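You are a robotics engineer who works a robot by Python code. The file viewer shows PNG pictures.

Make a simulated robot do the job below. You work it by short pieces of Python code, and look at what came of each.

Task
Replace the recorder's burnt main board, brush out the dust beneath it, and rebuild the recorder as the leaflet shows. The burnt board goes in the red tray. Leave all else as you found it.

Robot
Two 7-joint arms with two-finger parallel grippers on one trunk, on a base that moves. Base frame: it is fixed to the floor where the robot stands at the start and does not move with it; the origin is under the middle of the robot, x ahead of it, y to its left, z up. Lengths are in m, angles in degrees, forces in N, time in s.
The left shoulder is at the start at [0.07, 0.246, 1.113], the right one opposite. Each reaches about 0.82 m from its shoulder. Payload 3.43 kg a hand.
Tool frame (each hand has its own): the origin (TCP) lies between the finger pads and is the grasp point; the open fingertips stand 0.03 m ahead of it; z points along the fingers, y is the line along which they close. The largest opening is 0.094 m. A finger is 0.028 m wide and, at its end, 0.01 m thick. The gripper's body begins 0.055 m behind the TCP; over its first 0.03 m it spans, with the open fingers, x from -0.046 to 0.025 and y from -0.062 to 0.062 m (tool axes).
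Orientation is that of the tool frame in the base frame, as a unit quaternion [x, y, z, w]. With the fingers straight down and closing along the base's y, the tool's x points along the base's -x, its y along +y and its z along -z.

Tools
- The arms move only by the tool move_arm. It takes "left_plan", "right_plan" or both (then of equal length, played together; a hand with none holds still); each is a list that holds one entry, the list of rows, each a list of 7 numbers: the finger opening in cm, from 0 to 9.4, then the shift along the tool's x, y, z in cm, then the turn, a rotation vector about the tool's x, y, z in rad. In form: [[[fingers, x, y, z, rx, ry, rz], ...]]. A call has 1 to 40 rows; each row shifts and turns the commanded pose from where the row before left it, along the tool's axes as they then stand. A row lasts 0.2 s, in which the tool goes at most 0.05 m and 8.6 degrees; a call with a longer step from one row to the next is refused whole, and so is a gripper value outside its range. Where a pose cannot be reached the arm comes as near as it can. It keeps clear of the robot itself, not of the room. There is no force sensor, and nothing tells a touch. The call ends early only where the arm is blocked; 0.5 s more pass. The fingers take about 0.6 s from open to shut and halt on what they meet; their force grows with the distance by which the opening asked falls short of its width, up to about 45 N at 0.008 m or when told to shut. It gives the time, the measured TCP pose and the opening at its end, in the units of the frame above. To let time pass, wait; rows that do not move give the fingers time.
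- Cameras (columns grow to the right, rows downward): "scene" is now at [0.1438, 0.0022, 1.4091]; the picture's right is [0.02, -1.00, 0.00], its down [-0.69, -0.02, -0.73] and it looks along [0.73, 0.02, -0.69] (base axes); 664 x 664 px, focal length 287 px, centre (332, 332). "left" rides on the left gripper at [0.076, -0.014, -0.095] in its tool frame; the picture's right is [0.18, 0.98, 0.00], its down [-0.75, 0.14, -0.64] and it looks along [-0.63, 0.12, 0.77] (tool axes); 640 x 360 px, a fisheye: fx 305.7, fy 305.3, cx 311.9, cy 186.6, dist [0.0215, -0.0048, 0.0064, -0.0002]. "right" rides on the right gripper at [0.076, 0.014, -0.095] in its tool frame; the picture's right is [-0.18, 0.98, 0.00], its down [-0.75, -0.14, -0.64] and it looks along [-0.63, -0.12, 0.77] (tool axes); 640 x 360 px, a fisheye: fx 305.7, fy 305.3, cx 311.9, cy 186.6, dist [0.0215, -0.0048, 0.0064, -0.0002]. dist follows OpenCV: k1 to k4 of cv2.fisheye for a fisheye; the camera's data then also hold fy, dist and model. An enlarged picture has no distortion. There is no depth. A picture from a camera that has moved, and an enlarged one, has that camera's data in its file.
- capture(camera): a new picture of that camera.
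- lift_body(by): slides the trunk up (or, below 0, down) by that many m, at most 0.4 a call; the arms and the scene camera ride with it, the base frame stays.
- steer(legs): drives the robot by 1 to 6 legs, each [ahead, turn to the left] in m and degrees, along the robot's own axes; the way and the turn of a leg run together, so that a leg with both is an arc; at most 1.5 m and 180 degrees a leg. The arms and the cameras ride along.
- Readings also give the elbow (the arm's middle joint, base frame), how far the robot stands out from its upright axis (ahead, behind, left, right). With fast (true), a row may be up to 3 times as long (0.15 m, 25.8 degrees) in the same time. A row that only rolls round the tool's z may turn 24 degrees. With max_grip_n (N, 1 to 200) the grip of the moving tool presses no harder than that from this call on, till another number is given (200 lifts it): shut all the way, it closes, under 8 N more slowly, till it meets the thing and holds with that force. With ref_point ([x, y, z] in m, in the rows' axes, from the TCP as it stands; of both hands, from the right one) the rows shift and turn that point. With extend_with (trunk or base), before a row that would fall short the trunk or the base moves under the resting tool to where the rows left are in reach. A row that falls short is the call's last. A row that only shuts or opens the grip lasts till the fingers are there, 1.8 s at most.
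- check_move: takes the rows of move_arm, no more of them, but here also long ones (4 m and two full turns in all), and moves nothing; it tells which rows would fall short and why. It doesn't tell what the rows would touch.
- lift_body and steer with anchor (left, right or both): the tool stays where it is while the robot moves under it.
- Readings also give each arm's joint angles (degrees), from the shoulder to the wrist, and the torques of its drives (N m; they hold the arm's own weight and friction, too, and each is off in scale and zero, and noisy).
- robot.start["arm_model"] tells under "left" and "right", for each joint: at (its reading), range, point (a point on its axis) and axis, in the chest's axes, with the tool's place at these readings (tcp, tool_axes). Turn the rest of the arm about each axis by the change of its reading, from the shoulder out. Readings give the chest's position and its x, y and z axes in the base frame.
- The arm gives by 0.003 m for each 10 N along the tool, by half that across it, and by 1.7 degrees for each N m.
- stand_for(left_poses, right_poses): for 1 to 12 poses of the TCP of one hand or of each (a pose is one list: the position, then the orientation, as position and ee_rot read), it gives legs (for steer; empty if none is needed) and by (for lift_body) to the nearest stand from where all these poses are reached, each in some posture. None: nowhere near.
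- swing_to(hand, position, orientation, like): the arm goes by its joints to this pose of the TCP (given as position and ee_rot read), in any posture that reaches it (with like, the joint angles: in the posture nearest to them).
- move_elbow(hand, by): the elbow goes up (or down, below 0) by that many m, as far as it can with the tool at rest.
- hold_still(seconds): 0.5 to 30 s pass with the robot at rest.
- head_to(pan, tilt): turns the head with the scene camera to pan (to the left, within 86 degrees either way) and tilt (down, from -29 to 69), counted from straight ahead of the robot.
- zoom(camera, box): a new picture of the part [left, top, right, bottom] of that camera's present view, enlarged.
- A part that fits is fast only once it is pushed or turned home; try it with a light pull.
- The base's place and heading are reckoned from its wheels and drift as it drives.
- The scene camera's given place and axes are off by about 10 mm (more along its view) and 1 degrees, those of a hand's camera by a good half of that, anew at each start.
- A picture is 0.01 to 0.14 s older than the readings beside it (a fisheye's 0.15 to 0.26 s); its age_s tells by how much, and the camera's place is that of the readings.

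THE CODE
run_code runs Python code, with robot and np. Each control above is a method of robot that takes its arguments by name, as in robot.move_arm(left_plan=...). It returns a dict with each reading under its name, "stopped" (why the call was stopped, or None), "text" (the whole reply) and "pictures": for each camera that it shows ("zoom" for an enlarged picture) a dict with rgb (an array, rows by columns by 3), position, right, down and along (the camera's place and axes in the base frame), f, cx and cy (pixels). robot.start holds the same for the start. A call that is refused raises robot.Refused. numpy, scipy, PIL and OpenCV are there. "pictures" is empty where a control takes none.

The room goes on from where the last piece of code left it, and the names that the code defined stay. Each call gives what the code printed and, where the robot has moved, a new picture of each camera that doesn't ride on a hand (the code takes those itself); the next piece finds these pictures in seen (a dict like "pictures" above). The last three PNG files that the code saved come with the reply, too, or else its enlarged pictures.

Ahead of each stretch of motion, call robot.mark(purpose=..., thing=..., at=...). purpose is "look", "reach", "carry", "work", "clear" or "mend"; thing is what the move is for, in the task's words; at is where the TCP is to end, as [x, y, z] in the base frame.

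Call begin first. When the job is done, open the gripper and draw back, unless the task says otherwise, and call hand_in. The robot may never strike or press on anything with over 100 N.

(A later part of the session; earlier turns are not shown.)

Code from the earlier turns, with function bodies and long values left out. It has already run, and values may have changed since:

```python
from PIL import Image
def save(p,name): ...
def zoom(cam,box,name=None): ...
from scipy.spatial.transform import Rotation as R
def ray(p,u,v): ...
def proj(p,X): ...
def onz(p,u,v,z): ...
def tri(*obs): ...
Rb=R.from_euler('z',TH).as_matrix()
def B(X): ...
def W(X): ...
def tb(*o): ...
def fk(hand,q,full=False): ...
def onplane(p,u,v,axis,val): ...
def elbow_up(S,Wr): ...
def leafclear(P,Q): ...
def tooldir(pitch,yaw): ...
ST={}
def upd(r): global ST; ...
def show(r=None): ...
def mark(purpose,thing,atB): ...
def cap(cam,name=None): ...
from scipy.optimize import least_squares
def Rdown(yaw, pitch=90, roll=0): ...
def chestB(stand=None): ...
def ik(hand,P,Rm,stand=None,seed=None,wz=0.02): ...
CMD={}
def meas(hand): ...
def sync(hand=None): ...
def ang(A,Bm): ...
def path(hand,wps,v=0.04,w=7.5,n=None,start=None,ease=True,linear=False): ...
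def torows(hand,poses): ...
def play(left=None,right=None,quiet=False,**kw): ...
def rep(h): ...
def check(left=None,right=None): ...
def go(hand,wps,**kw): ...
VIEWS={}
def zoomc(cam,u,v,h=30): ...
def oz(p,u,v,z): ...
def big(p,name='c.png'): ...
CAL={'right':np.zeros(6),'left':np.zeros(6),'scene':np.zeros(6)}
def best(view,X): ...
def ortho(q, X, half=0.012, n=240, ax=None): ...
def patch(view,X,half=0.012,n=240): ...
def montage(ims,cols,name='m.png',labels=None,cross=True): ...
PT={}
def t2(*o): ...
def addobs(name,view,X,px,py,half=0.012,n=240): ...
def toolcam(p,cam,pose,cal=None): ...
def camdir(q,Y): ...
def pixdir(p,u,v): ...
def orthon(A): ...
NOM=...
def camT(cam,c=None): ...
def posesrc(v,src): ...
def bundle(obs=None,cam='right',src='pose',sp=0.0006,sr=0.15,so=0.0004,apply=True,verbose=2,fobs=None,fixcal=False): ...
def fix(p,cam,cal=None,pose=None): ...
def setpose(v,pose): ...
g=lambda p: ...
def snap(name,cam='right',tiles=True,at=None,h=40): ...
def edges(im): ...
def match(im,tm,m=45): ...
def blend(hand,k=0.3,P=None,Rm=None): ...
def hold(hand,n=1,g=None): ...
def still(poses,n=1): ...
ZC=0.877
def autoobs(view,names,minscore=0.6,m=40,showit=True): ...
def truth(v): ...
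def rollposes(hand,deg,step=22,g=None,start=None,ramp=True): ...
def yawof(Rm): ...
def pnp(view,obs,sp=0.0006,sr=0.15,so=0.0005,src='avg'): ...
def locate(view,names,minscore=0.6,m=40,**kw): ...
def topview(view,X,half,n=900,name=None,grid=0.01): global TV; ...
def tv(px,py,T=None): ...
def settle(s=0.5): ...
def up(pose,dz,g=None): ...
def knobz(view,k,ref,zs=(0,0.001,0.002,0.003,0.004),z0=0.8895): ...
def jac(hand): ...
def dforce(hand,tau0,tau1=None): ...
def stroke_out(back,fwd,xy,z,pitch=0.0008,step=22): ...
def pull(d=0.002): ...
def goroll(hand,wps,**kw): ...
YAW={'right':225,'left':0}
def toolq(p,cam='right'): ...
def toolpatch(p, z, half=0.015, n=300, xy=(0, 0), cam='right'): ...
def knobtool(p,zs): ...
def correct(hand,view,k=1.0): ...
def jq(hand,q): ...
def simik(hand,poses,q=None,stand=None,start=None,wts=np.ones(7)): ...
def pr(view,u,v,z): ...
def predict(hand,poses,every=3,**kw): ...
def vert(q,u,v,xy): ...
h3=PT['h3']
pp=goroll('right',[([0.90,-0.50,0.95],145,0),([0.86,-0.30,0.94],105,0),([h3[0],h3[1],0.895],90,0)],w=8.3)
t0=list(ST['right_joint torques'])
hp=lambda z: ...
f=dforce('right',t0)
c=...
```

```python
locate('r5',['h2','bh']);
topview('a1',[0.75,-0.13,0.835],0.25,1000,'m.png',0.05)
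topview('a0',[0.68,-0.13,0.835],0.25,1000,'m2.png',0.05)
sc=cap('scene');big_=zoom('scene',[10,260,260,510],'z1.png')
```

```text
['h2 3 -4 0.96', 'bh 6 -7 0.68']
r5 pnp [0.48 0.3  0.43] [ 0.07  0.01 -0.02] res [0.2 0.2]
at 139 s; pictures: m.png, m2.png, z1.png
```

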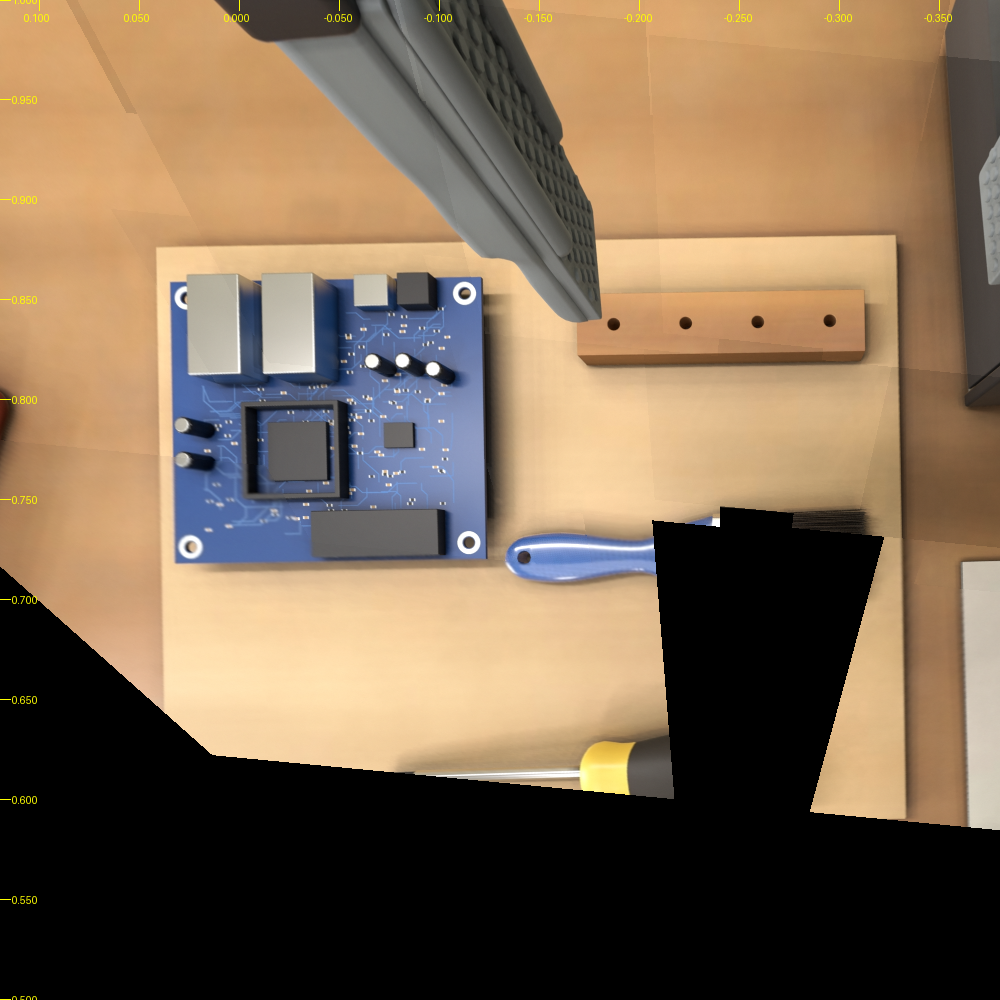

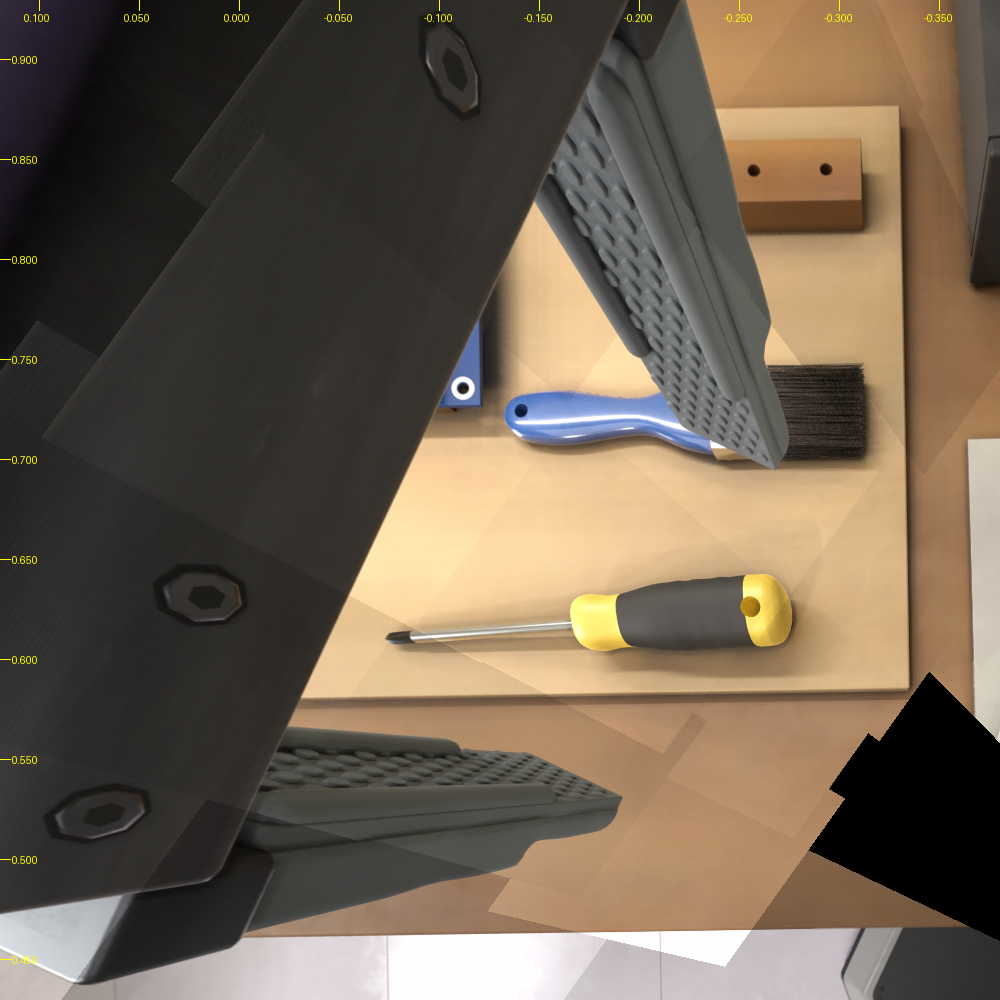

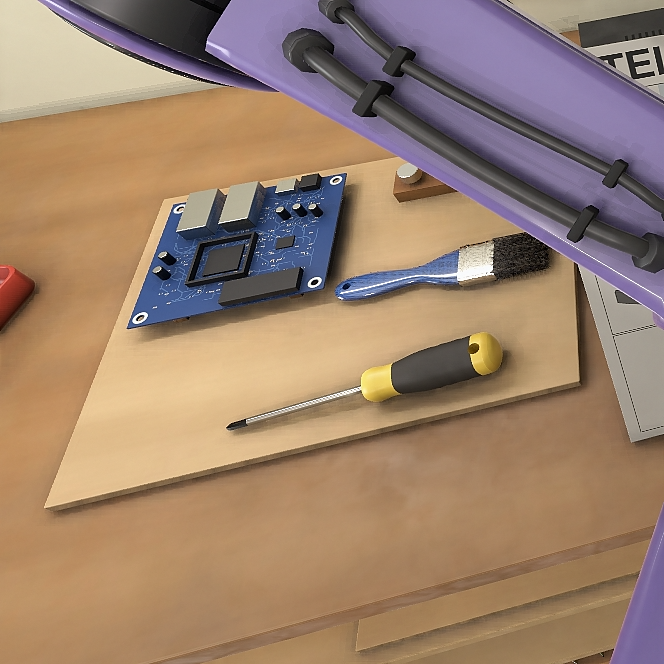

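```python
def reproj(view,Y,z):
    q=fix(VIEWS[view]['full'],VIEWS[view]['cam']);d=np.asarray(Y)-q['position'];return q['position']+d*(z-q['position'][2])/d[2]
def trirays(*rs):
    A=np.zeros((3,3));b_=np.zeros(3)
    for o,d in rs: d=d/np.linalg.norm(d);M=np.eye(3)-np.outer(d,d);A+=M;b_+=M@o
    X=np.linalg.solve(A,b_);return X,[round(float(np.linalg.norm(np.cross(X-o,d/np.linalg.norm(d))))*1000,2) for o,d in rs]
def vray(view,Y): o=fix(VIEWS[view]['full'],VIEWS[view]['cam'])['position'];return o,np.asarray(Y)-o
def pray(view,u,v): return ray(fix(VIEWS[view]['full'],VIEWS[view]['cam']),u,v)
T1=(np.array([0.75,-0.13,0.835]),0.25,1000);T0=(np.array([0.68,-0.13,0.835]),0.25,1000)
ZT=0.8215;ZM=0.8275
PT['mbl']=reproj('a1',tv(157,248,T1),ZM)
PT['nb_fr'],e=trirays(vray('a1',tv(469,542,T1)),vray('a0',tv(463,388,T0)),pray('r5',912/2,371/2));print(PT['nb_fr'],e)
ZNB=PT['nb_fr'][2]
PT['nb_br']=reproj('a1',tv(464,293,T1),ZNB);PT['nb_fl']=reproj('a1',tv(191,547,T1),ZNB)
PT['sdtip'],e=trirays(vray('a0',tv(386,638,T0)),pray('r5',1087/2,391/2),pray('k6',1148/2,396/2));print('tip',PT['sdtip'],e)
PT['mfl']=PT['mbl']+PT['mfr']-PT['mc'];print({k:PT[k] for k in['mbl','mfl','nb_br','nb_fl']})
so=[('mfr',580,381),('mfl',45,508),('mbl',164,199),('bh',345,287),('sdtip',227,428),('nb_fr',315,283),('nb_br',336,181),('nb_fl',139,319)]
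PT['k4top']=np.array([*PT['h4'][:2],0.8545]);so.append(('k4top',407,171))
SC=np.zeros(6)
def fixs(p,c=None):
    c=SC if c is None else c;q=dict(p);A=orthon(Rb.T@np.array([p['right'],p['down'],p['along']]).T)
    q['position']=B(p['position'])+A@c[:3];q['right'],q['down'],q['along']=(A@R.from_rotvec(c[3:]).as_matrix()).T;return q
def f(c): q=fixs(big_,c);return np.r_[np.ravel([proj(q,PT[n_])-[u,v] for n_,u,v in so])/1.0,c[:3]/0.01,c[3:]/0.017]
s=least_squares(f,np.zeros(6),x_scale=0.01);SC=s.x;print(SC,np.round(s.fun[:-6],1))
q=fixs(sc)
bl=onz(q,247,426,ZT);brr=onz(q,432,378,ZT);print('leaf bottom',bl,brr)
e_=(bl-brr);e_/=np.linalg.norm(e_)
def onpl(q,u,v,P0,n_): o,d=ray(q,u,v);return o+d*((P0-o)@n_)/(d@n_)
print('leaf top',onpl(q,205,282,bl,e_),onpl(q,429,245,brr,e_))
print('edge',onz(q,0,531,ZT),onz(q,255,460,ZT),onz(q,459,402,ZT),'tray corner',onz(q,22,368,ZT+0.018),onz(q,14,360,ZT+0.018))
```

```text
[ 0.7286 -0.1198  0.8441] [0.1, 0.05, 0.07]
tip [ 0.6104 -0.0747  0.836 ] [0.32, 0.62, 0.32]
{'mbl': array([0.8801, 0.0499, 0.8275]), 'mfl': array([0.5802, 0.0444, 0.8278]), 'nb_br': array([ 0.8488, -0.1175,  0.8441]), 'nb_fl': array([0.7261, 0.0144, 0.8441])}
[ 0.0019 -0.005  -0.0062 -0.0098 -0.002  -0.0086] [-1.   0.6 -0.8  1.2 -0.4  1.   1.1 -0.3  0.8 -1.1 -0.6 -0.3 -0.7 -0.4  1.1 -0.4  0.8 -0.5]
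leaf bottom [ 0.5298 -0.3704  0.8215] [ 0.5397 -0.796   0.8215]
leaf top [ 0.6862 -0.3668  1.0801] [ 0.6967 -0.7924  1.0777]
edge [0.4495 0.0414 0.8215] [ 0.4581 -0.381   0.8215] [ 0.4698 -0.8257  0.8215] tray corner [0.7878 0.1194 0.8395] [0.8176 0.1467 0.8395]
at 139 s; pictures: none, as the robot has not moved
```

```python
def leafclear(P,Q):
    ts=np.linspace(0,1,40)[:,None];X=P+(Q-P)*ts
    A=np.array([0.535,0.8215]);Bq=np.array([0.693,1.08]);Y=X[:,[0,2]]
    s=np.clip((Y-A)@(Bq-A)/((Bq-A)@(Bq-A)),0,1);d=np.linalg.norm(Y-(A+s[:,None]*(Bq-A)),axis=1)
    dv=np.maximum(0,np.maximum(X[:,1]+0.366,-0.797-X[:,1]));return np.hypot(d,dv).min()
REC=dict(c=np.array([0.909,-0.4988,ZC]),yaw=3.43)
def Rz(d): return R.from_euler('z',d,degrees=True).as_matrix()
def coverhand(hand,a_,lean,toe,gap=0.0,depth=0.024,cov=None,flip=True):
    """shut fingers with the tip's outer edge on the cover's side; lean: forward tilt, toe: inward tilt; tool x lies in the side's plane"""
    cov=cov or REC;sg=1 if hand=='left' else -1;l_,t_=np.radians([lean,toe])
    z=np.array([np.sin(l_)*np.cos(t_),-sg*np.sin(t_),-np.cos(l_)*np.cos(t_)]);x=np.array([np.cos(l_),0,np.sin(l_)])*(1 if flip else -1);y=np.cross(z,x)
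    yin=y*np.sign(y[1]*-sg)
    edge=np.array([a_,sg*(0.138+gap),-depth]);tcp=edge-0.03*z-0.0095*yin
    Rc=Rz(cov['yaw']);return cov['c']+Rc@tcp,Rc@np.array([x,y,z]).T
ur,vr=0.1605,-0.506
for h in [14,17,20,23]:
  for zc in [1.114,1.15]:
    c,s=np.cos(np.radians(h)),np.sin(np.radians(h))
    SL=np.array([ur+.07*c-.246*s,vr+.07*s+.246*c,zc]);SR=np.array([ur+.07*c+.246*s,vr+.07*s-.246*c,zc]);out=[]
    for lean in [20,25,30,35]:
        P,Rm=coverhand('right',0.043,lean,12);Wr=P-0.19*Rm[:,2];E,D=elbow_up(SR,Wr)
        out.append((lean,round(D,3),None if E is None else round(float(leafclear(E,Wr)),3)))
    o2=[]
    for lean,toe in [(45,20),(50,20),(55,20),(60,20),(55,30)]:
        P,Rm=coverhand('left',-0.04,lean,toe);o2.append((lean,toe,round(float(np.linalg.norm(P-0.19*Rm[:,2]-SL)),3)))
    print(h,zc,[(a_,float(b_),c_) for a_,b_,c_ in out],o2)
```

```text
14 1.114 [(20, 0.607, 0.04), (25, 0.59, 0.045), (30, 0.575, 0.044), (35, 0.561, 0.038)] [(45, 20, 0.557), (50, 20, 0.548), (55, 20, 0.542), (60, 20, 0.537), (55, 30, 0.555)]
14 1.15 [(20, 0.611, 0.046), (25, 0.596, 0.052), (30, 0.581, 0.05), (35, 0.568, 0.044)] [(45, 20, 0.566), (50, 20, 0.558), (55, 20, 0.552), (60, 20, 0.548), (55, 30, 0.566)]
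17 1.114 [(20, 0.595, 0.053), (25, 0.579, 0.054), (30, 0.563, 0.051), (35, 0.549, 0.044)] [(45, 20, 0.57), (50, 20, 0.561), (55, 20, 0.554), (60, 20, 0.549), (55, 30, 0.568)]
17 1.15 [(20, 0.6, 0.059), (25, 0.584, 0.061), (30, 0.569, 0.058), (35, 0.556, 0.051)] [(45, 20, 0.579), (50, 20, 0.571), (55, 20, 0.565), (60, 20, 0.561), (55, 30, 0.579)]
20 1.114 [(20, 0.584, 0.062), (25, 0.567, 0.062), (30, 0.552, 0.057), (35, 0.538, 0.05)] [(45, 20, 0.583), (50, 20, 0.574), (55, 20, 0.567), (60, 20, 0.562), (55, 30, 0.581)]
20 1.15 [(20, 0.589, 0.07), (25, 0.573, 0.069), (30, 0.558, 0.064), (35, 0.545, 0.056)] [(45, 20, 0.591), (50, 20, 0.583), (55, 20, 0.577), (60, 20, 0.573), (55, 30, 0.591)]
23 1.114 [(20, 0.573, 0.07), (25, 0.557, 0.068), (30, 0.541, 0.062), (35, 0.528, 0.054)] [(45, 20, 0.596), (50, 20, 0.587), (55, 20, 0.58), (60, 20, 0.575), (55, 30, 0.593)]
23 1.15 [(20, 0.578, 0.078), (25, 0.562, 0.076), (30, 0.548, 0.07), (35, 0.535, 0.061)] [(45, 20, 0.604), (50, 20, 0.596), (55, 20, 0.59), (60, 20, 0.586), (55, 30, 0.604)]
at 139 s; pictures: none, as the robot has not moved
```

```python
def seg(a_,b_,n=30): return np.linspace(np.array(a_,float),np.array(b_,float),n)
tray=np.array([(0.612,0.185),(0.808,0.125),(0.893,0.345),(0.693,0.407)])
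obst=np.vstack([seg(tray[0],tray[1]),seg(tray[0],tray[3]),seg((0.718,-0.127),(0.718,0.023)),seg((0.718,0.023),(0.858,0.025)),seg((0.61,-0.075),(0.62,-0.17)),seg((0.605,-0.17),(0.605,-0.28)),seg((0.635,-0.17),(0.64,-0.28))])
def rectd(Pl,c,h):
    d=np.abs(Pl-c)-h;return np.linalg.norm(np.maximum(d,0),axis=1)+np.minimum(d.max(1),0)
res=[]
for phi in range(0,75,5):
    Rm=Rz(phi)[:2,:2];b_=None
    for cu in np.arange(0.49,0.64,0.005):
        for cv in np.arange(-0.05,0.45,0.005):
            Pl=(obst-[cu,cv])@Rm
            cl=min(rectd(Pl,np.zeros(2),np.array([0.091,0.138])).min(),rectd(Pl,np.array([0.035,-0.155]),np.array([0.02,0.018])).min())
            fl=np.array([cu,cv])+Rm@np.array([0,0.138]);on=np.clip((fl[0]+0.091*Rm[0,0]-0.449)/(0.182*Rm[0,0]),0,1)
            sc_=min(cl/0.02,(cu-0.449)/0.07,on/0.7)
            if b_ is None or sc_>b_[0]: b_=(sc_,cu,cv,cl,on)
    print(phi,np.round(b_,3),'radius',round(np.hypot(b_[1]-ur,b_[2]-vr),3),'bearing',round(np.degrees(np.arctan2(b_[2]-vr,b_[1]-ur)),1))
```

```text
0 [1.229 0.535 0.435 0.026 0.973] radius 1.013 bearing 68.3
5 [1.157 0.53  0.44  0.024 0.88 ] radius 1.016 bearing 68.7
10 [1.086 0.525 0.445 0.023 0.79 ] radius 1.018 bearing 69.0
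15 [1.001 0.52  0.44  0.02  0.701] radius 1.012 bearing 69.2
20 [0.955 0.525 0.1   0.02  0.668] radius 0.707 bearing 59.0
25 [0.934 0.535 0.09  0.019 0.668] radius 0.704 bearing 57.9
30 [0.959 0.545 0.07  0.02  0.671] radius 0.693 bearing 56.3
35 [0.876 0.545 0.07  0.018 0.613] radius 0.693 bearing 56.3
40 [0.789 0.545 0.08  0.018 0.552] radius 0.701 bearing 56.7
45 [0.641 0.54  0.07  0.014 0.449] radius 0.69 bearing 56.6
50 [0.596 0.545 0.105 0.012 0.417] radius 0.722 bearing 57.8
55 [0.505 0.55  0.105 0.01  0.385] radius 0.725 bearing 57.5
60 [0.424 0.55  0.095 0.008 0.297] radius 0.716 bearing 57.1
65 [0.522 0.565 0.095 0.01  0.382] radius 0.724 bearing 56.1
70 [0.644 0.58  0.085 0.013 0.521] radius 0.725 bearing 54.6
at 139 s; pictures: none, as the robot has not moved
```

```python
H2=22;ZB=1.15
st2=(ur,vr,H2,ZB)
def rot_about_base(pose,deg):
    c=np.array([ur,vr,0]);return (c+Rz(deg)@(pose[0]-c),Rz(deg)@pose[1])+tuple(pose[2:])
gR_=coverhand('right',0.043,22,12,flip=False);gL_=coverhand('left',-0.04,50,20,flip=True)
print(gR_[0],gL_[0])
for hand,g_ in(('right',gR_),('left',gL_)):
    for seed in ([110,10,0,60,20,-30,0],[110,10,0,60,-120,30,120],[110,10,0,60,120,30,-120],[90,0,0,50,0,-30,150],[90,0,0,50,0,-30,-150]):
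        q,e,pts=ik(hand,*g_,st2,seed=seed);print(hand,np.round(q),round(e,4),np.round(pts[3],3),round(leafclear(pts[3],pts[5]),3))
# hover poses, as they lie before the base turns
hR=(gR_[0]+[0,-0.015,0.085],gR_[1],0);hL=(gL_[0]+[-0.09,0.06,0.09],gL_[1],0)
hRn=rot_about_base(hR,43);hLn=rot_about_base(hL,43);print(hRn[0],hLn[0])
dz=np.array([0,0,ZB-ST['chest position'][2]]);stn=(ur,vr,65,ZB)
sR=(CMD['right'][0]+dz,CMD['right'][1],2.8);sL=(CMD['left'][0]+dz,CMD['left'][1],9.4)
pR_=path('right',[hRn],start=sR);oR=predict('right',pR_,stand=stn)
def viaroll(s,t,sign):
    # split the turn from s to t into a tilt and a roll of the chosen sense
    zs_,zt=s[1][:,2],t[1][:,2];ax=np.cross(zs_,zt);tl=np.arctan2(np.linalg.norm(ax),zs_@zt);ax/=np.linalg.norm(ax)
    Rt=R.from_rotvec(ax*tl).as_matrix()@s[1];ro=np.degrees(R.from_matrix(Rt.T@t[1]).as_rotvec()[2]);ro=ro%360 if sign>0 else -((-ro)%360)
    return [(s[0]+(t[0]-s[0])*k,R.from_rotvec(ax*tl*k).as_matrix()@s[1]@Rz(ro*k),s[2]+(t[2]-s[2])*k) for k in(0.25,0.5,0.75,1)]
for sg in(1,-1):
    print('left roll',sg);pL_=path('left',viaroll(sL,hLn,sg),start=sL,w=8.3);oL=predict('left',pL_,stand=stn,every=4)
```

```text
[ 0.9509 -0.6501  0.8784] [ 0.8406 -0.3454  0.869 ]
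right [112.  19.  -8.  58.  33. -39. -11.] 0.0 [ 0.598 -0.701  1.227] 0.075
right [ 112.   18.   -9.   58. -164.   40.  147.] 0.0 [ 0.598 -0.697  1.227] 0.075
right [  92.   50.   66.   59.   90.   55. -172.] 0.0028 [ 0.586 -0.821  1.147] 0.03
right [112.  19.  -8.  58.  33. -39. -11.] 0.0 [ 0.598 -0.701  1.227] 0.075
right [ 114.    1.  -18.   72. -164.   14. -172.] 0.0858 [ 0.578 -0.618  1.242] 0.053
left [ 95. -10.  36.  49. 164.   4. -15.] 0.0 [ 0.421 -0.21   1.153] 0.088
left [101. -23.   9.  49.  91. -14.  96.] 0.0 [ 0.423 -0.261  1.172] 0.082
left [ 95. -10.  36.  49. 164.   4. -15.] 0.0 [ 0.421 -0.21   1.153] 0.088
left [101. -23.   9.  49.  91. -14.  96.] 0.0 [ 0.423 -0.261  1.172] 0.082
left [  94.   -9.   39.   49.  -38.   -5. -172.] 0.0 [ 0.42  -0.204  1.149] 0.089
[ 0.847  -0.0833  0.9634] [0.4416 0.0578 0.959 ]
0 [124.   3. -42.  74.  59. -73. -50.] elbow [ 0.549 -0.333  1.293] wrist [ 0.836 -0.22   1.161] leaf 0.17 0.251 err 0.0
3 [121.   4. -39.  68.  66. -69. -35.] elbow [ 0.558 -0.33   1.28 ] wrist [ 0.838 -0.195  1.153] leaf 0.171 0.239 err 0.0
6 [118.   4. -36.  63.  73. -60. -21.] elbow [ 0.56  -0.322  1.263] wrist [ 0.83  -0.167  1.139] leaf 0.171 0.228 err 0.0
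7 [117.   4. -36.  62.  74. -58. -19.] elbow [ 0.559 -0.32   1.26 ] wrist [ 0.828 -0.161  1.136] leaf 0.171 0.226 err 0.0
left roll 1
0 [ 137.   27.   65.  106.  100.   95. -147.] elbow [-0.051 -0.116  1.337] wrist [ 0.283 -0.097  1.3  ] leaf 0.537 0.657 err 0.0
4 [ 131.   29.   66.  106.   94.   85. -172.] elbow [-0.05  -0.101  1.317] wrist [ 0.283 -0.086  1.274] leaf 0.531 0.657 err 0.0106
8 [ 126.   30.   67.  106.   89.   75. -172.] elbow [-0.049 -0.086  1.294] wrist [ 0.283 -0.071  1.244] leaf 0.526 0.657 err 0.05
12 [ 124.   29.   62.  105.   88.   60. -172.] elbow [-0.043 -0.082  1.287] wrist [ 0.283 -0.055  1.211] leaf 0.521 0.657 err 0.05
16 [ 125.   25.   55.  103.   87.   44. -172.] elbow [-0.025 -0.085  1.293] wrist [ 0.287 -0.045  1.176] leaf 0.51 0.657 err 0.05
20 [ 126.   18.   45.  100.   88.   24. -172.] elbow [ 0.003 -0.091  1.299] wrist [ 0.29  -0.027  1.137] leaf 0.504 0.657 err 0.05
24 [ 128.    4.   30.   93.  -19.    5. -172.] elbow [ 0.065 -0.114  1.307] wrist [ 0.298 -0.007  1.09 ] leaf 0.496 0.657 err 0.0001
26 [ 124.    5.   31.   90.  -36.    8. -172.] elbow [ 0.065 -0.103  1.289] wrist [0.3   0.003 1.074] leaf 0.497 0.657 err 0.0001
left roll -1
0 [ 136.   28.   65.  106.  100.   95. -139.] elbow [-0.052 -0.116  1.336] wrist [ 0.281 -0.094  1.299] leaf 0.539 0.657 err 0.0001
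4 [ 132.   29.   64.  106.   97.   79. -102.] elbow [-0.05  -0.101  1.317] wrist [ 0.281 -0.076  1.264] leaf 0.534 0.657 err 0.0
8 [125.  29.  62. 105.  93.  64. -65.] elbow [-0.046 -0.085  1.293] wrist [ 0.281 -0.055  1.223] leaf 0.528 0.657 err 0.0
12 [118.  29.  62. 102.  85.  49. -27.] elbow [-0.038 -0.071  1.264] wrist [ 0.284 -0.034  1.176] leaf 0.519 0.657 err 0.0
16 [109.  28.  63.  97.  73.  36.  14.] elbow [-0.027 -0.057  1.225] wrist [ 0.29  -0.014  1.124] leaf 0.508 0.657 err 0.0
20 [96. 27. 70. 90. 55. 29. 50.] elbow [-0.018 -0.049  1.169] wrist [0.3   0.004 1.074] leaf 0.497 0.657 err 0.0001
at 139 s; pictures: none, as the robot has not moved
```

```python
print('--- left approach');pa=path('left',[(gL_[0]+[-0.02,0.025,0.02],None,0),(gL_[0],None,0),(gL_[0]+[0,0,0.07],None,0)],start=hL);o1=predict('left',pa,stand=st2,q=oL[-1][0],every=2)
sh=Rz(H2)@np.array([-0.006,0.337,0])
print('--- left carry');pb=path('left',[(pa[-1][0]+sh,None,0),(pa[-1][0]+sh-[0,0,0.075],None,0)],start=pa[-1],linear=True);o2=predict('left',pb,stand=st2,q=o1[-1][0],every=3)
q,e,pts=ik('right',hR[0],hR[1],st2,seed=oR[-1][0]);print(np.round(q),pts[3])
print('--- right approach');pa=path('right',[(gR_[0]+[0,-0.008,0],None,0),(gR_[0]+[0,0,0.07],None,0)],start=hR);o1=predict('right',pa,stand=st2,q=q,every=1)
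print('--- right carry');pb=path('right',[(pa[-1][0]+sh,None,0),(pa[-1][0]+sh-[0,0,0.075],None,0)],start=pa[-1],linear=True);o2=predict('right',pb,stand=st2,q=o1[-1][0],every=3)
```

```text
--- left approach
0 [94. 25. 70. 86. 56. 27. 49.] elbow [ 0.352 -0.06   1.161] wrist [ 0.624 -0.231  1.061] leaf 0.143 0.452 err 0.0
2 [88. 12. 69. 67. 65. 22. 41.] elbow [ 0.389 -0.114  1.128] wrist [ 0.671 -0.256  1.014] leaf 0.111 0.38 err 0.0
4 [82.  0. 70. 50. 77. 20. 29.] elbow [ 0.408 -0.169  1.101] wrist [ 0.7   -0.289  0.988] leaf 0.092 0.322 err 0.0
6 [90.  4. 71. 57. 77. 26. 31.] elbow [ 0.406 -0.152  1.141] wrist [ 0.7   -0.289  1.054] leaf 0.08 0.35 err 0.0
--- left carry
0 [91.  7. 71. 61. 76. 25. 31.] elbow [ 0.4   -0.135  1.144] wrist [ 0.693 -0.271  1.054] leaf 0.095 0.366 err 0.0
3 [92. 26. 70. 75. 82. 23. 21.] elbow [ 0.348 -0.055  1.151] wrist [ 0.649 -0.168  1.054] leaf 0.199 0.454 err 0.0001
6 [89. 42. 76. 80. 97. 27. -6.] elbow [ 0.286 -0.004  1.138] wrist [ 0.605 -0.065  1.054] leaf 0.308 0.506 err 0.0
9 [ 81.  51.  84.  77. 110.  33. -31.] elbow [0.242 0.016 1.116] wrist [0.568 0.022 1.035] leaf 0.396 0.519 err 0.0
11 [ 73.  48.  87.  72. 115.  29. -39.] elbow [0.251 0.007 1.087] wrist [0.568 0.022 0.979] leaf 0.391 0.51 err 0.0
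[124.  19. -12.  62.  33. -47.  -7.] [ 0.5793 -0.7084  1.2773]
--- right approach
0 [120.  19. -10.  61.  33. -44. -10.] elbow [ 0.588 -0.708  1.259] wrist [ 0.884 -0.707  1.1  ] leaf 0.108 0.207 err 0.0
1 [114.  20.  -8.  59.  34. -40. -12.] elbow [ 0.597 -0.707  1.233] wrist [ 0.884 -0.704  1.059] leaf 0.081 0.181 err 0.0
2 [113.  20.  -8.  58.  34. -40. -12.] elbow [ 0.598 -0.705  1.229] wrist [ 0.884 -0.7    1.053] leaf 0.077 0.177 err 0.0
3 [118.  18. -10.  60.  33. -42.  -9.] elbow [ 0.59  -0.702  1.251] wrist [ 0.884 -0.696  1.088] leaf 0.1 0.2 err 0.0
4 [122.  17. -11.  61.  33. -45.  -7.] elbow [ 0.583 -0.7    1.27 ] wrist [ 0.884 -0.694  1.121] leaf 0.121 0.219 err 0.0
--- right carry
0 [123.  15. -11.  64.  33. -43.  -6.] elbow [ 0.579 -0.691  1.276] wrist [ 0.876 -0.676  1.121] leaf 0.121 0.227 err 0.0
3 [127.   2.  -9.  75.  34. -36.   0.] elbow [ 0.554 -0.63   1.3  ] wrist [ 0.832 -0.573  1.121] leaf 0.11 0.26 err 0.0
6 [128. -12.  -6.  76.  36. -34.  11.] elbow [ 0.522 -0.566  1.301] wrist [ 0.788 -0.47   1.121] leaf 0.087 0.279 err 0.0
9 [124. -23.  -5.  70.  37. -34.  23.] elbow [ 0.497 -0.516  1.275] wrist [ 0.752 -0.384  1.102] leaf 0.051 0.277 err 0.0004
11 [116. -23.  -7.  67.  36. -29.  21.] elbow [ 0.511 -0.511  1.242] wrist [ 0.752 -0.383  1.046] leaf 0.011 0.243 err 0.0
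at 139 s; pictures: none, as the robot has not moved
```

```python
T0v=np.zeros(3)
for v in VIEWS: VIEWS[v]['campose']=posesrc(v,'cam')
def B(X): return Rb.T@(np.asarray(X,float)-T0v)
def W(X): return Rb@np.asarray(X,float)+T0v
def campose(p,cam):
    A=orthon(Rb.T@np.array([p['right'],p['down'],p['along']]).T);Rm=A@NOM[cam][1].T;return B(p['position'])-Rm@NOM[cam][0],Rm
def posesrc(v,src):
    V=VIEWS[v]
    if src=='pose': return V['pose']
    if src=='cmd': return V['cmd'][:2]
    P,Rm=V['campose']
    if src=='cam': return P,Rm
    return (P+V['pose'][0])/2,orthon(Rm+V['pose'][1])
_snap=snap
def snap(name,cam='right',**kw):
    p=_snap(name,cam,**kw)
    if cam!='scene': VIEWS[name]['campose']=campose(p,cam);setpose(name,posesrc(name,'avg'))
    else:
        for t in [p]+VIEWS[name]['tiles']: t['_q']=fixs(t)
    return p
_fix=fix
def fix(p,cam,cal=None,pose=None):
    if cam=='scene': return p.get('_q') or fixs(p)
    return _fix(p,cam,cal,pose)
def basepose():
    x,y,h=ST['robot x, y, heading'];return B([x,y,0]),h-np.degrees(np.arctan2(Rb[1,0],Rb[0,0]))
def show(r=None):
    if r is not None: upd(r)
    s=ST;bp,h=basepose();print('t',s['t'],'stopped',s.get('stopped'),'| base',bp[:2],round(h,2),'chest',B(s['chest position']))
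    for hd in('left','right'): print(' ',hd,B(s[hd+'_position']),'w',s[hd+'_width'],'q',s[hd+'_joint angles'],'elbow',B(s[hd+'_elbow']))
def swing(hand,P,Rm,like=None):
    kw=dict(like=[float(x) for x in like]) if like is not None else {}
    r=upd(robot.swing_to(hand=hand,position=[float(x) for x in W(P)],orientation=[float(x) for x in R.from_matrix(Rb@Rm).as_quat()],**kw))
    CMD[hand]=[np.array(P,float),Rm,CMD[hand][2]];print(r['stopped']);rep(hand);return r
def ride(fn):
    """a move of base or trunk; the commanded poses ride along with the chest"""
    c0,R0=chestB();r=upd(fn());c1,R1=chestB()
    for h in CMD: CMD[h][0]=c1+R1@R0.T@(CMD[h][0]-c0);CMD[h][1]=orthon(R1@R0.T@CMD[h][1])
    extra=[l for l in r['text'].split('\n') if ':' not in l or l.split(':')[0] not in r]
    if extra: print(extra)
    show();return r
mark('reach','cover of the recorder',gR_[0])
ride(lambda:robot.lift_body(by=ZB-ST['chest position'][2]))
qs_=np.array(ST['right_joint angles']);qt=np.array([124,19,-12,62,33,-47,-7.]);c_,Rc_=chestB()
print([np.round(c_+Rc_@fk('right',qs_+(qt-qs_)*k)[0],3) for k in np.linspace(0,1,5)])
swing('right',hRn[0],hRn[1],qt)
sync('left')
pL_=path('left',viaroll(CMD['left'],hLn,-1),w=8.3)
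play(left=pL_,right=hold('right',1,0.0))
```

```text
t 140.1 stopped None | base [ 0.1605 -0.5059] 65.0 chest [ 0.1622 -0.5028  1.15  ]
  left [ 0.2824 -0.0975  1.1128] w 0.094 q [137.4, 27.4, 64.8, 105.9, 100.5, 96.7, -143.7] elbow [-0.05   -0.1188  1.3417]
  right [ 0.838  -0.2238  0.9711] w 0.0281 q [124.6, 2.4, -42.2, 75.8, 57.8, -73.2, -52.7] elbow [ 0.5508 -0.334   1.2949]
[array([ 0.837, -0.224,  0.97 ]), array([ 0.838, -0.191,  0.953]), array([ 0.84 , -0.155,  0.946]), array([ 0.843, -0.117,  0.949]), array([ 0.85 , -0.08 ,  0.964])]
None
right t 141.5 P [ 0.8469 -0.0819  0.9624] err mm [-0.2  1.5 -1. ] deg [0.08 0.25 0.17] w 0.0281 
   q [123.9, 17.8, -13.5, 62.5, 35.2, -47.2, -8.0] tau [17.57, -4.5, 0.34, -7.2, 0.29, 0.37, -0.05] elbow [ 0.5998 -0.364   1.2812]
left t 146.2 P [0.4415 0.0564 0.958 ] err mm [-0.1 -1.3 -1. ] deg [-0.21 -0.03 -0.08] w 0.0 
   q [96.1, 27.5, 70.2, 90.7, 54.4, 29.2, 50.4] tau [18.3, 1.06, 10.66, 1.0, -0.33, -0.56, 0.31] elbow [-0.0188 -0.0469  1.1689]
right t 146.2 P [ 0.847  -0.0817  0.9621] err mm [-0.   1.6 -1.3] deg [0.08 0.25 0.17] w 0.0002 
   q [124.0, 17.8, -13.6, 62.5, 35.2, -47.4, -7.9] tau [17.03, -4.57, 0.39, -7.41, 0.25, 0.31, 0.0] elbow [ 0.6032 -0.3636  1.281 ]
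at 146 s; pictures: scene
```

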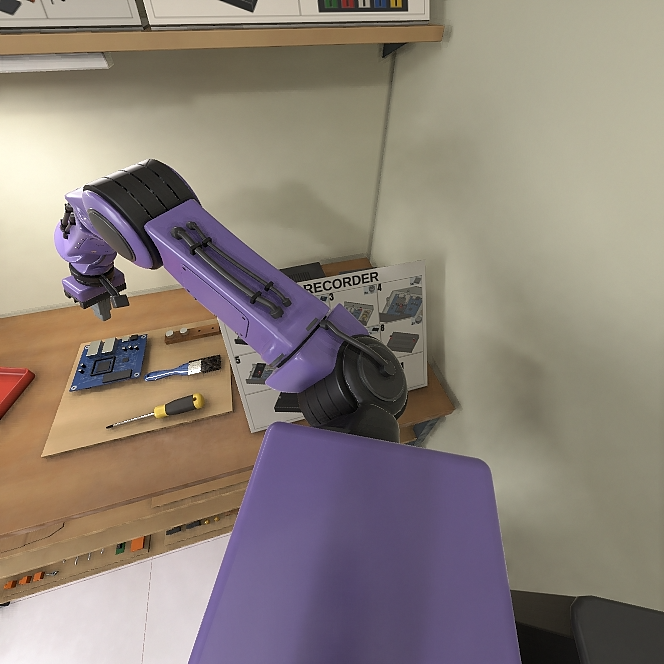

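```python
settle()
pa=snap('b0');pb=snap('L0','left')
Image.fromarray(np.vstack([pa['rgb'],pb['rgb']])).resize((1280,1440),Image.LANCZOS).save('c.png')
ride(lambda:robot.steer(legs=[[0,-43]]))
upd(robot.head_to(pan=-20,tilt=45))
pa=snap('b1');pb=snap('L1','left')
Image.fromarray(np.vstack([pa['rgb'],pb['rgb']])).resize((1280,1440),Image.LANCZOS).save('c2.png')
```

```text
t 149.5 stopped None | base [ 0.1607 -0.5027] 22.2 chest [ 0.1614 -0.504   1.1487]
  left [ 0.7489 -0.2854  0.9585] w 0.0 q [96.1, 27.4, 70.2, 90.6, 54.5, 29.2, 50.3] elbow [ 0.3394 -0.0482  1.1694]
  right [ 0.9494 -0.6642  0.9638] w 0.0002 q [124.0, 17.8, -13.6, 62.4, 35.1, -47.5, -7.8] elbow [ 0.5804 -0.7018  1.2802]
at 151 s; pictures: scene, c.png, c2.png
```

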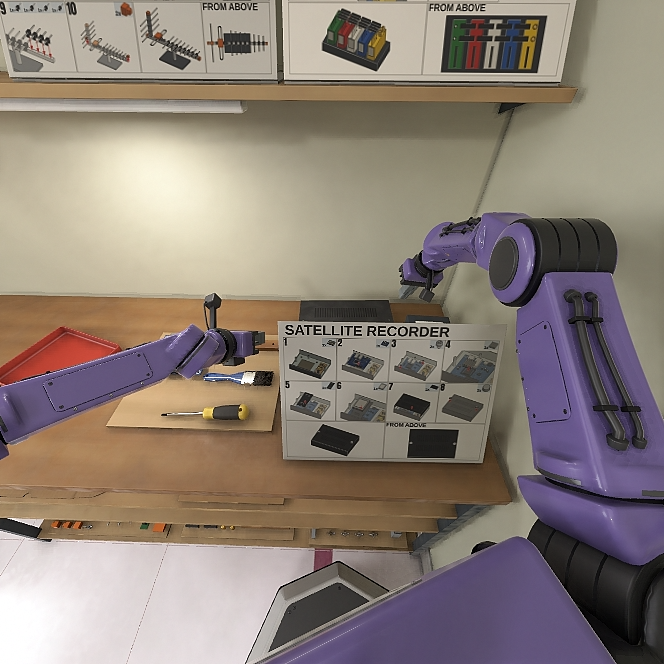

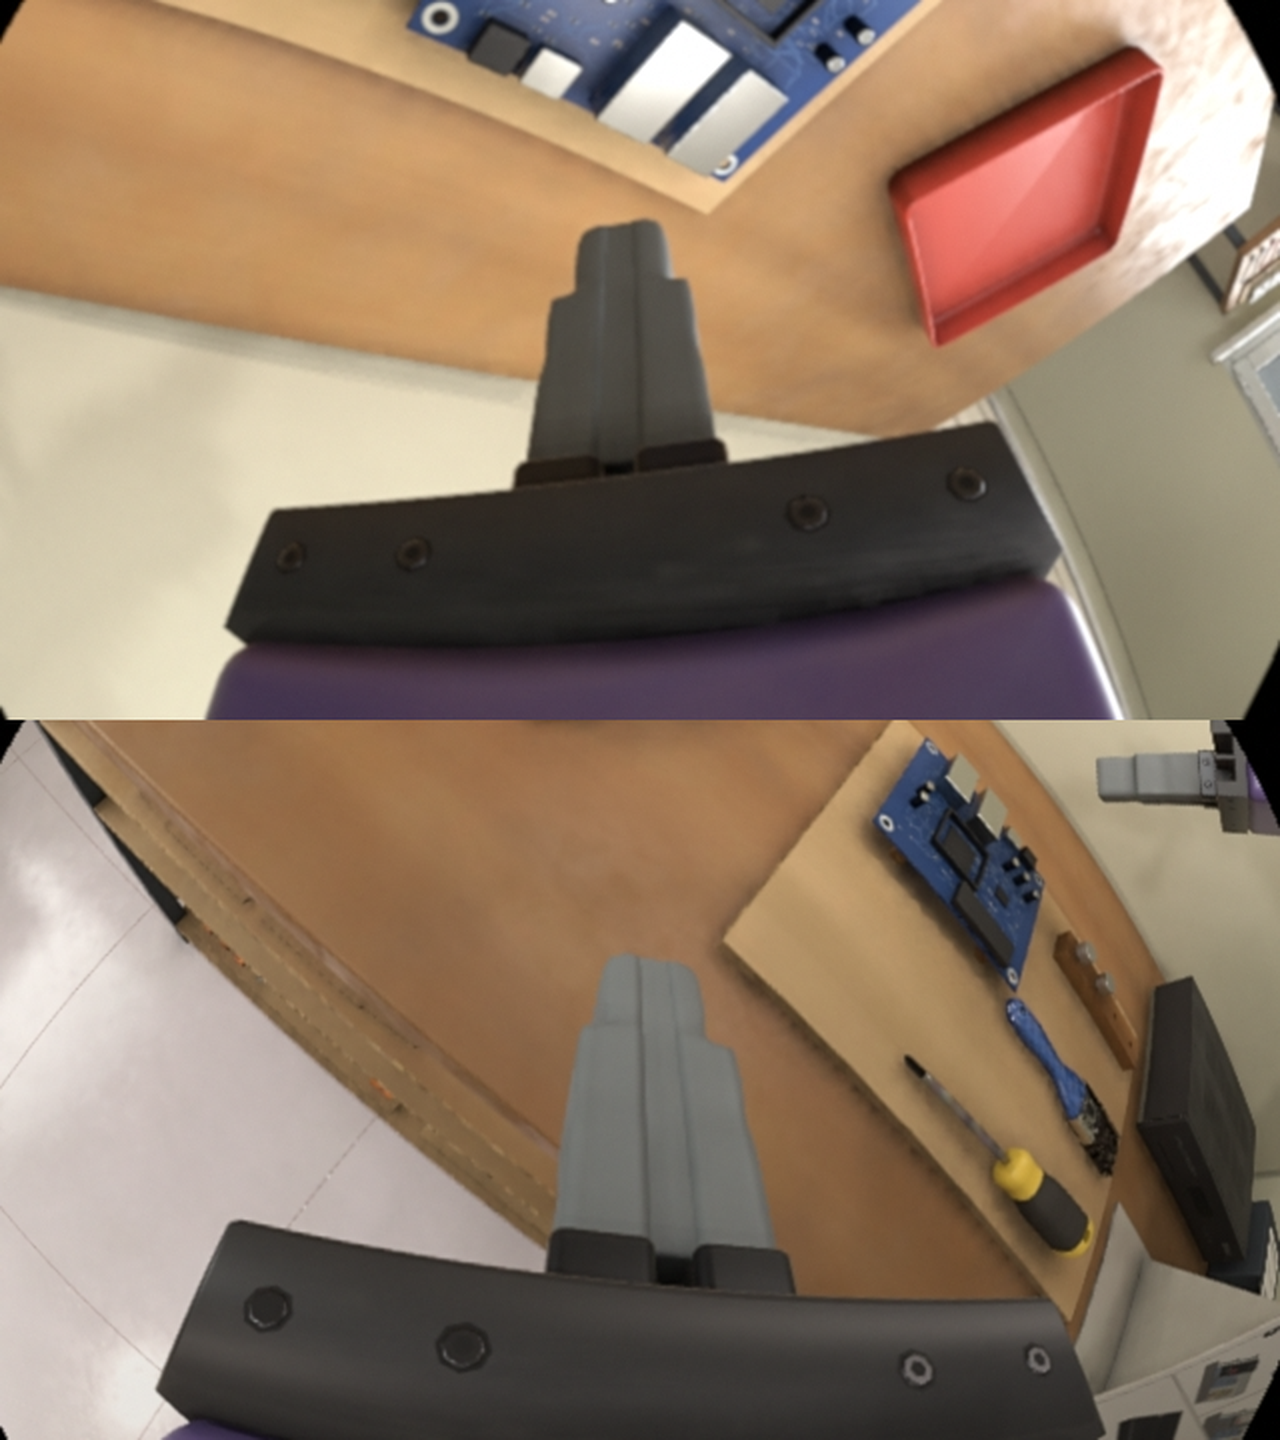

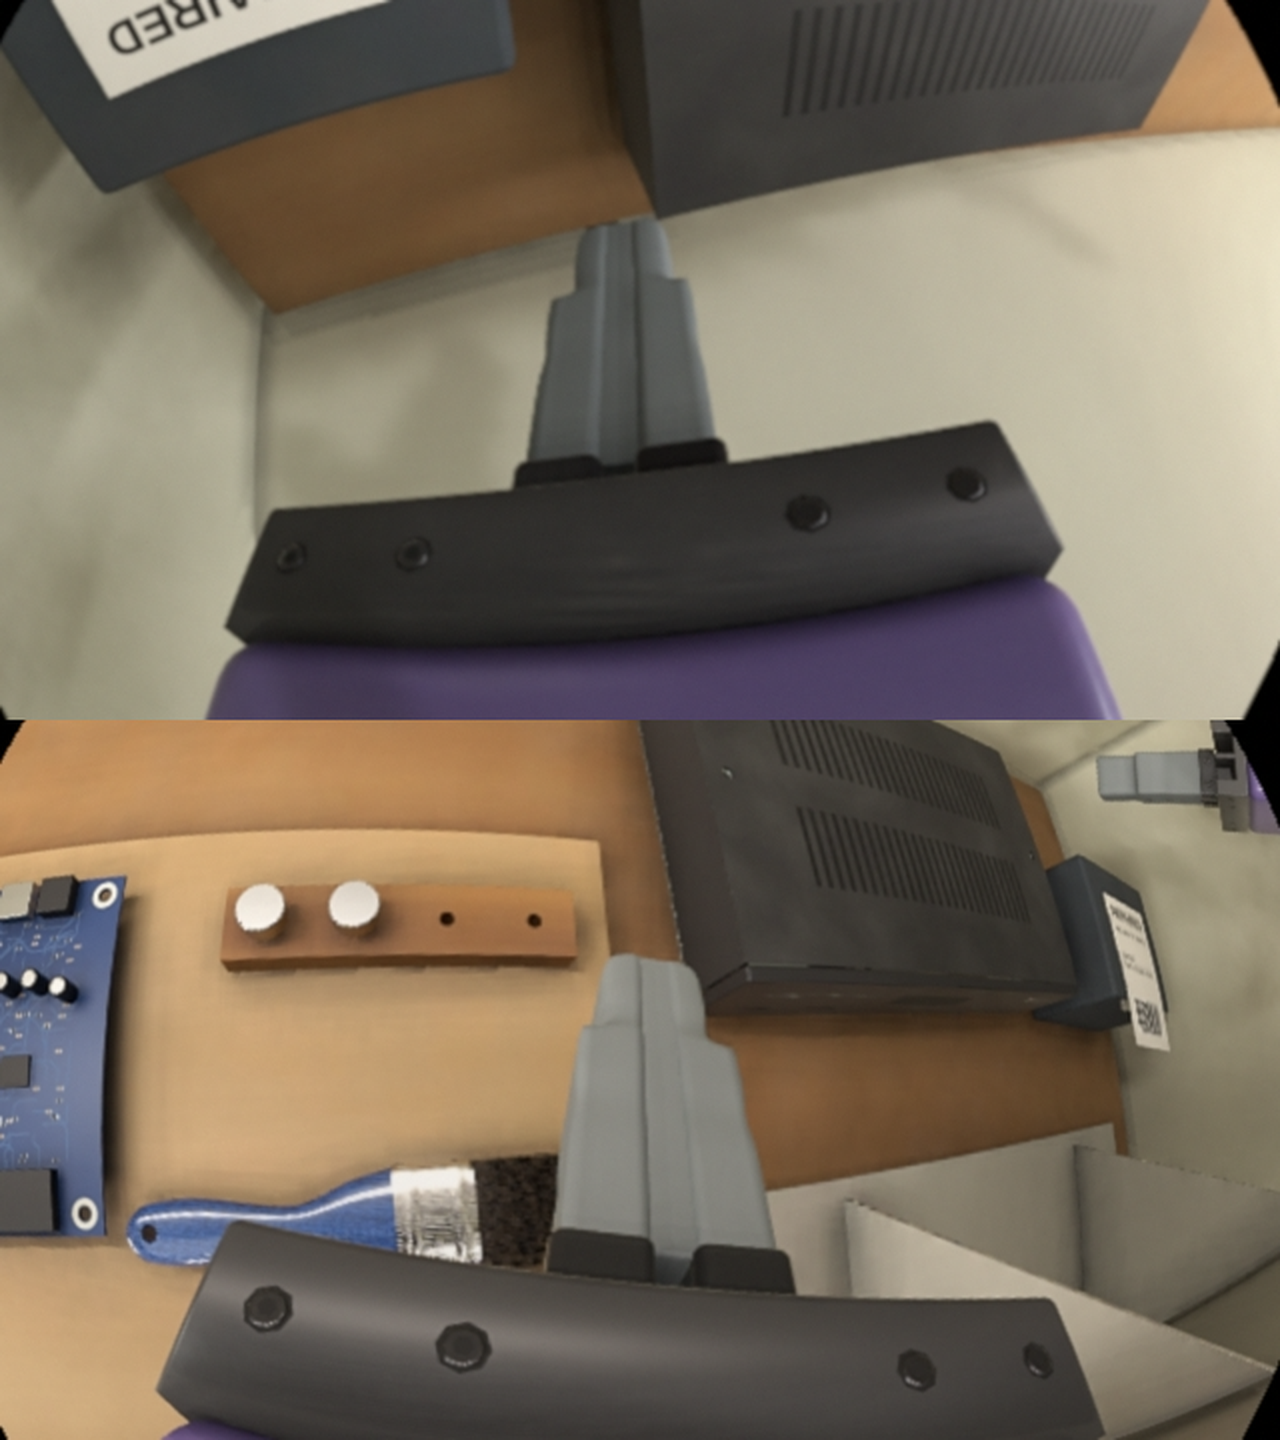

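```python
def recpt(a_,l_,z=None,cov=None):
    cov=cov or REC;P=cov['c']+Rz(cov['yaw'])@np.array([a_,l_,0]);
    if z is not None: P[2]=z
    return P
PT['holeL']=recpt(0,0.1253);PT['holeR']=recpt(0,-0.1253);PT['cbr']=recpt(0.091,-0.138);PT['cbl']=recpt(0.091,0.138)
L0n=['nb_fr','nb_fl','nb_br','mfl','sdtip','bh','h1','h2','mfr','cbl']
L1n=['nb_fr','nb_br','bh','h1','h2','mc','holeL','holeR','v1','cbr']
montage([patch('L0',PT[n_],0.02)[0] for n_ in L0n]+[patch('L1',PT[n_],0.02)[0] for n_ in L1n]+[patch('b1',PT[n_],0.02)[0] for n_ in['cbr','cbl','v1','holeR']]+[patch('b0',PT['nb_br'],0.02)[0]],5,'m.png',['L0 '+n_ for n_ in L0n]+['L1 '+n_ for n_ in L1n]+['b1 cbr','cbl','v1','holeR','b0 nb_br'])
```

```text
at 151 s; pictures: m.png
```

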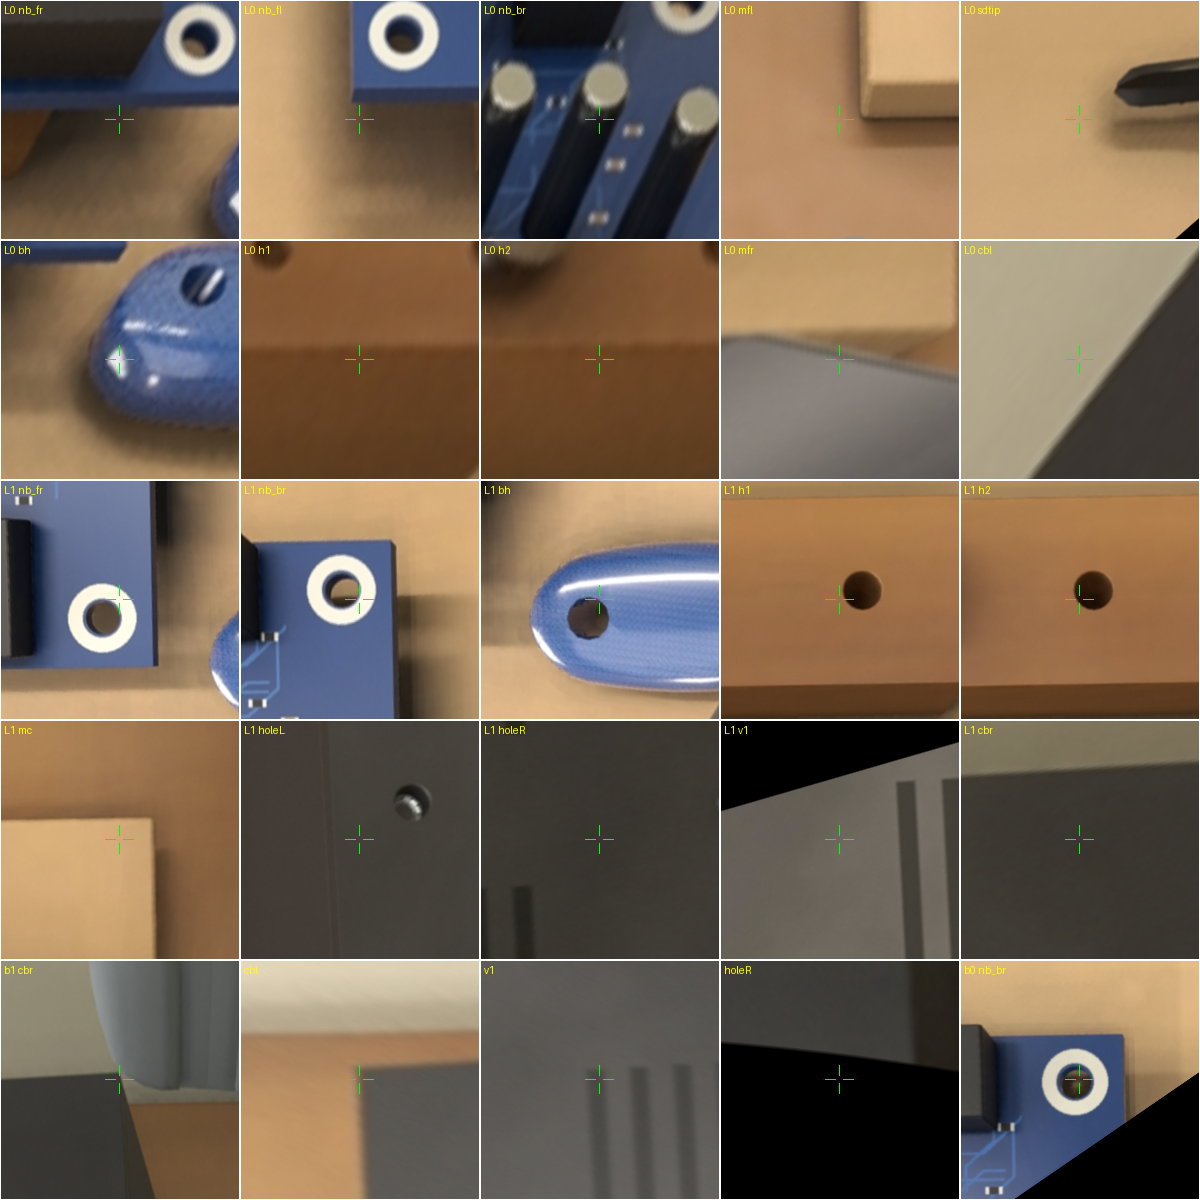

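```python
def pickdir(view,X,px,py,half=0.012,n=240):
    V=VIEWS[view];q=fix(V['full'],V['cam']);s_=2*half/n
    return camdir(q,np.asarray(X)+np.array([-(py-(n-1)/2)*s_,-(px-(n-1)/2)*s_,0]))
LOBS=[]
for v,d in {'L0':{'nb_fr':(200,39),'nb_fl':(163,35),'nb_br':(204,-2),'mfl':(151,82),'sdtip':(156,93),'bh':(202,44),'mfr':(232,87)},
 'L1':{'nb_fr':(102,138),'nb_br':(101,110),'bh':(108,138),'h1':(142,110),'h2':(133,110),'mc':(152,98),'holeL':(172,82),'v1':(185,62)}}.items():
    for n_,(x,y) in d.items(): LOBS.append((v,PT[n_].copy(),pickdir(v,PT[n_],x,y,0.02)))
LF=[]
def calleft(pri={'L0':(0.0007,0.15),'L1':(0.0015,0.2)}):
    vs=list(pri);P0={v:posesrc(v,'avg') for v in vs}
    def f(x):
        t,A=camT('left',x[:6]);res=[];pp=[]
        for v,X,d in LOBS:
            dv=x[6+6*vs.index(v):][:6];Rv=R.from_rotvec(dv[3:]).as_matrix()@P0[v][1];e=(Rv@A).T@(X-P0[v][0]-dv[:3]-Rv@t);res.append((e/np.linalg.norm(e)-d)/0.0012)
        for Xt,d in LF: e=A.T@(Xt-t);res.append((e/np.linalg.norm(e)-d)/0.002)
        for i,v in enumerate(vs): dv=x[6+6*i:][:6];pp+=list(dv[:3]/pri[v][0])+list(dv[3:]/np.radians(pri[v][1]))
        return np.r_[np.ravel(res),x[:3]/0.005,x[3:6]/0.0105,pp]
    s=least_squares(f,np.r_[CAL['left'],np.zeros(6*len(vs))],x_scale=0.001,loss='soft_l1',f_scale=2);CAL['left']=s.x[:6]
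    sd=np.sqrt(np.diag(np.linalg.inv(s.jac.T@s.jac)))
    print('cal',np.round(s.x[:3]*1000,1),np.round(np.degrees(s.x[3:6]),2),'+-',np.round(sd[:3]*1000,1),np.round(np.degrees(sd[3:6]),2),'res',np.round(np.linalg.norm(s.fun[:3*(len(LOBS)+len(LF))].reshape(-1,3),axis=1),1))
    for i,v in enumerate(vs):
        dv=s.x[6+6*i:][:6];VIEWS[v]['fit']=(P0[v][0]+dv[:3],R.from_rotvec(dv[3:]).as_matrix()@P0[v][1]);setpose(v,VIEWS[v]['fit']);print(v,np.round(dv[:3]*1000,1),np.round(np.degrees(dv[3:]),2))
calleft();truth('L1')
ob=[(PT[n_],pickdir('b1',PT[n_],x,y,0.02)) for n_,x,y in[('cbr',120,113),('cbl',120,107),('v1',116,109)]]
pnp('b1',ob,sp=0.0015,sr=0.2,so=0.001);truth('b1')
# the shut fingertips as each camera sees them, in tool axes
def tippatch(view,x):
    V=VIEWS[view];P,Rm=V['fit'];t=best(view,P+Rm@np.array([x,0,0.022]))
    return ortho(toolq(t,V['cam']),np.array([x,0,0.015]),0.025,400,(np.array([0,1.,0]),np.array([0,0,-1.])))[0]
montage([tippatch('b1',0.014),tippatch('L1',0.014)],2,'m.png')
```

```text
cal [-2.8 -2.7  6.2] [-0.26 -0.36 -0.21] +- [1.  1.  1.2] [0.17 0.17 0.14] res [0.9 0.7 0.2 1.  6.7 0.2 0.6 0.7 0.3 0.2 0.2 0.5 0.2 0.3 0.3]
L0 [-0.1  0.1  0.2] [-0.    0.04  0.07]
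L1 [ 0.5 -0.6 -2. ] [-0.02 -0.01 -0.12]
L1 true-cmd [ 0.6 -0.3 -2.4] [-0.14  0.03 -0.13] true-read [ 0.5  0.  -2.1] true-cam [ 0.6 -1.2 -1.8]
b1 pnp [-0.86 -0.04 -0.12] [-0.01  0.    0.17] res [0.1 0.7 0.5]
b1 true-cmd [-0.8  0.5  1.2] [-0.15  0.24 -0.03] true-read [-0.5  0.2  0.1] true-cam [-1.3 -0.3 -0.3]
at 151 s; pictures: m.png
```

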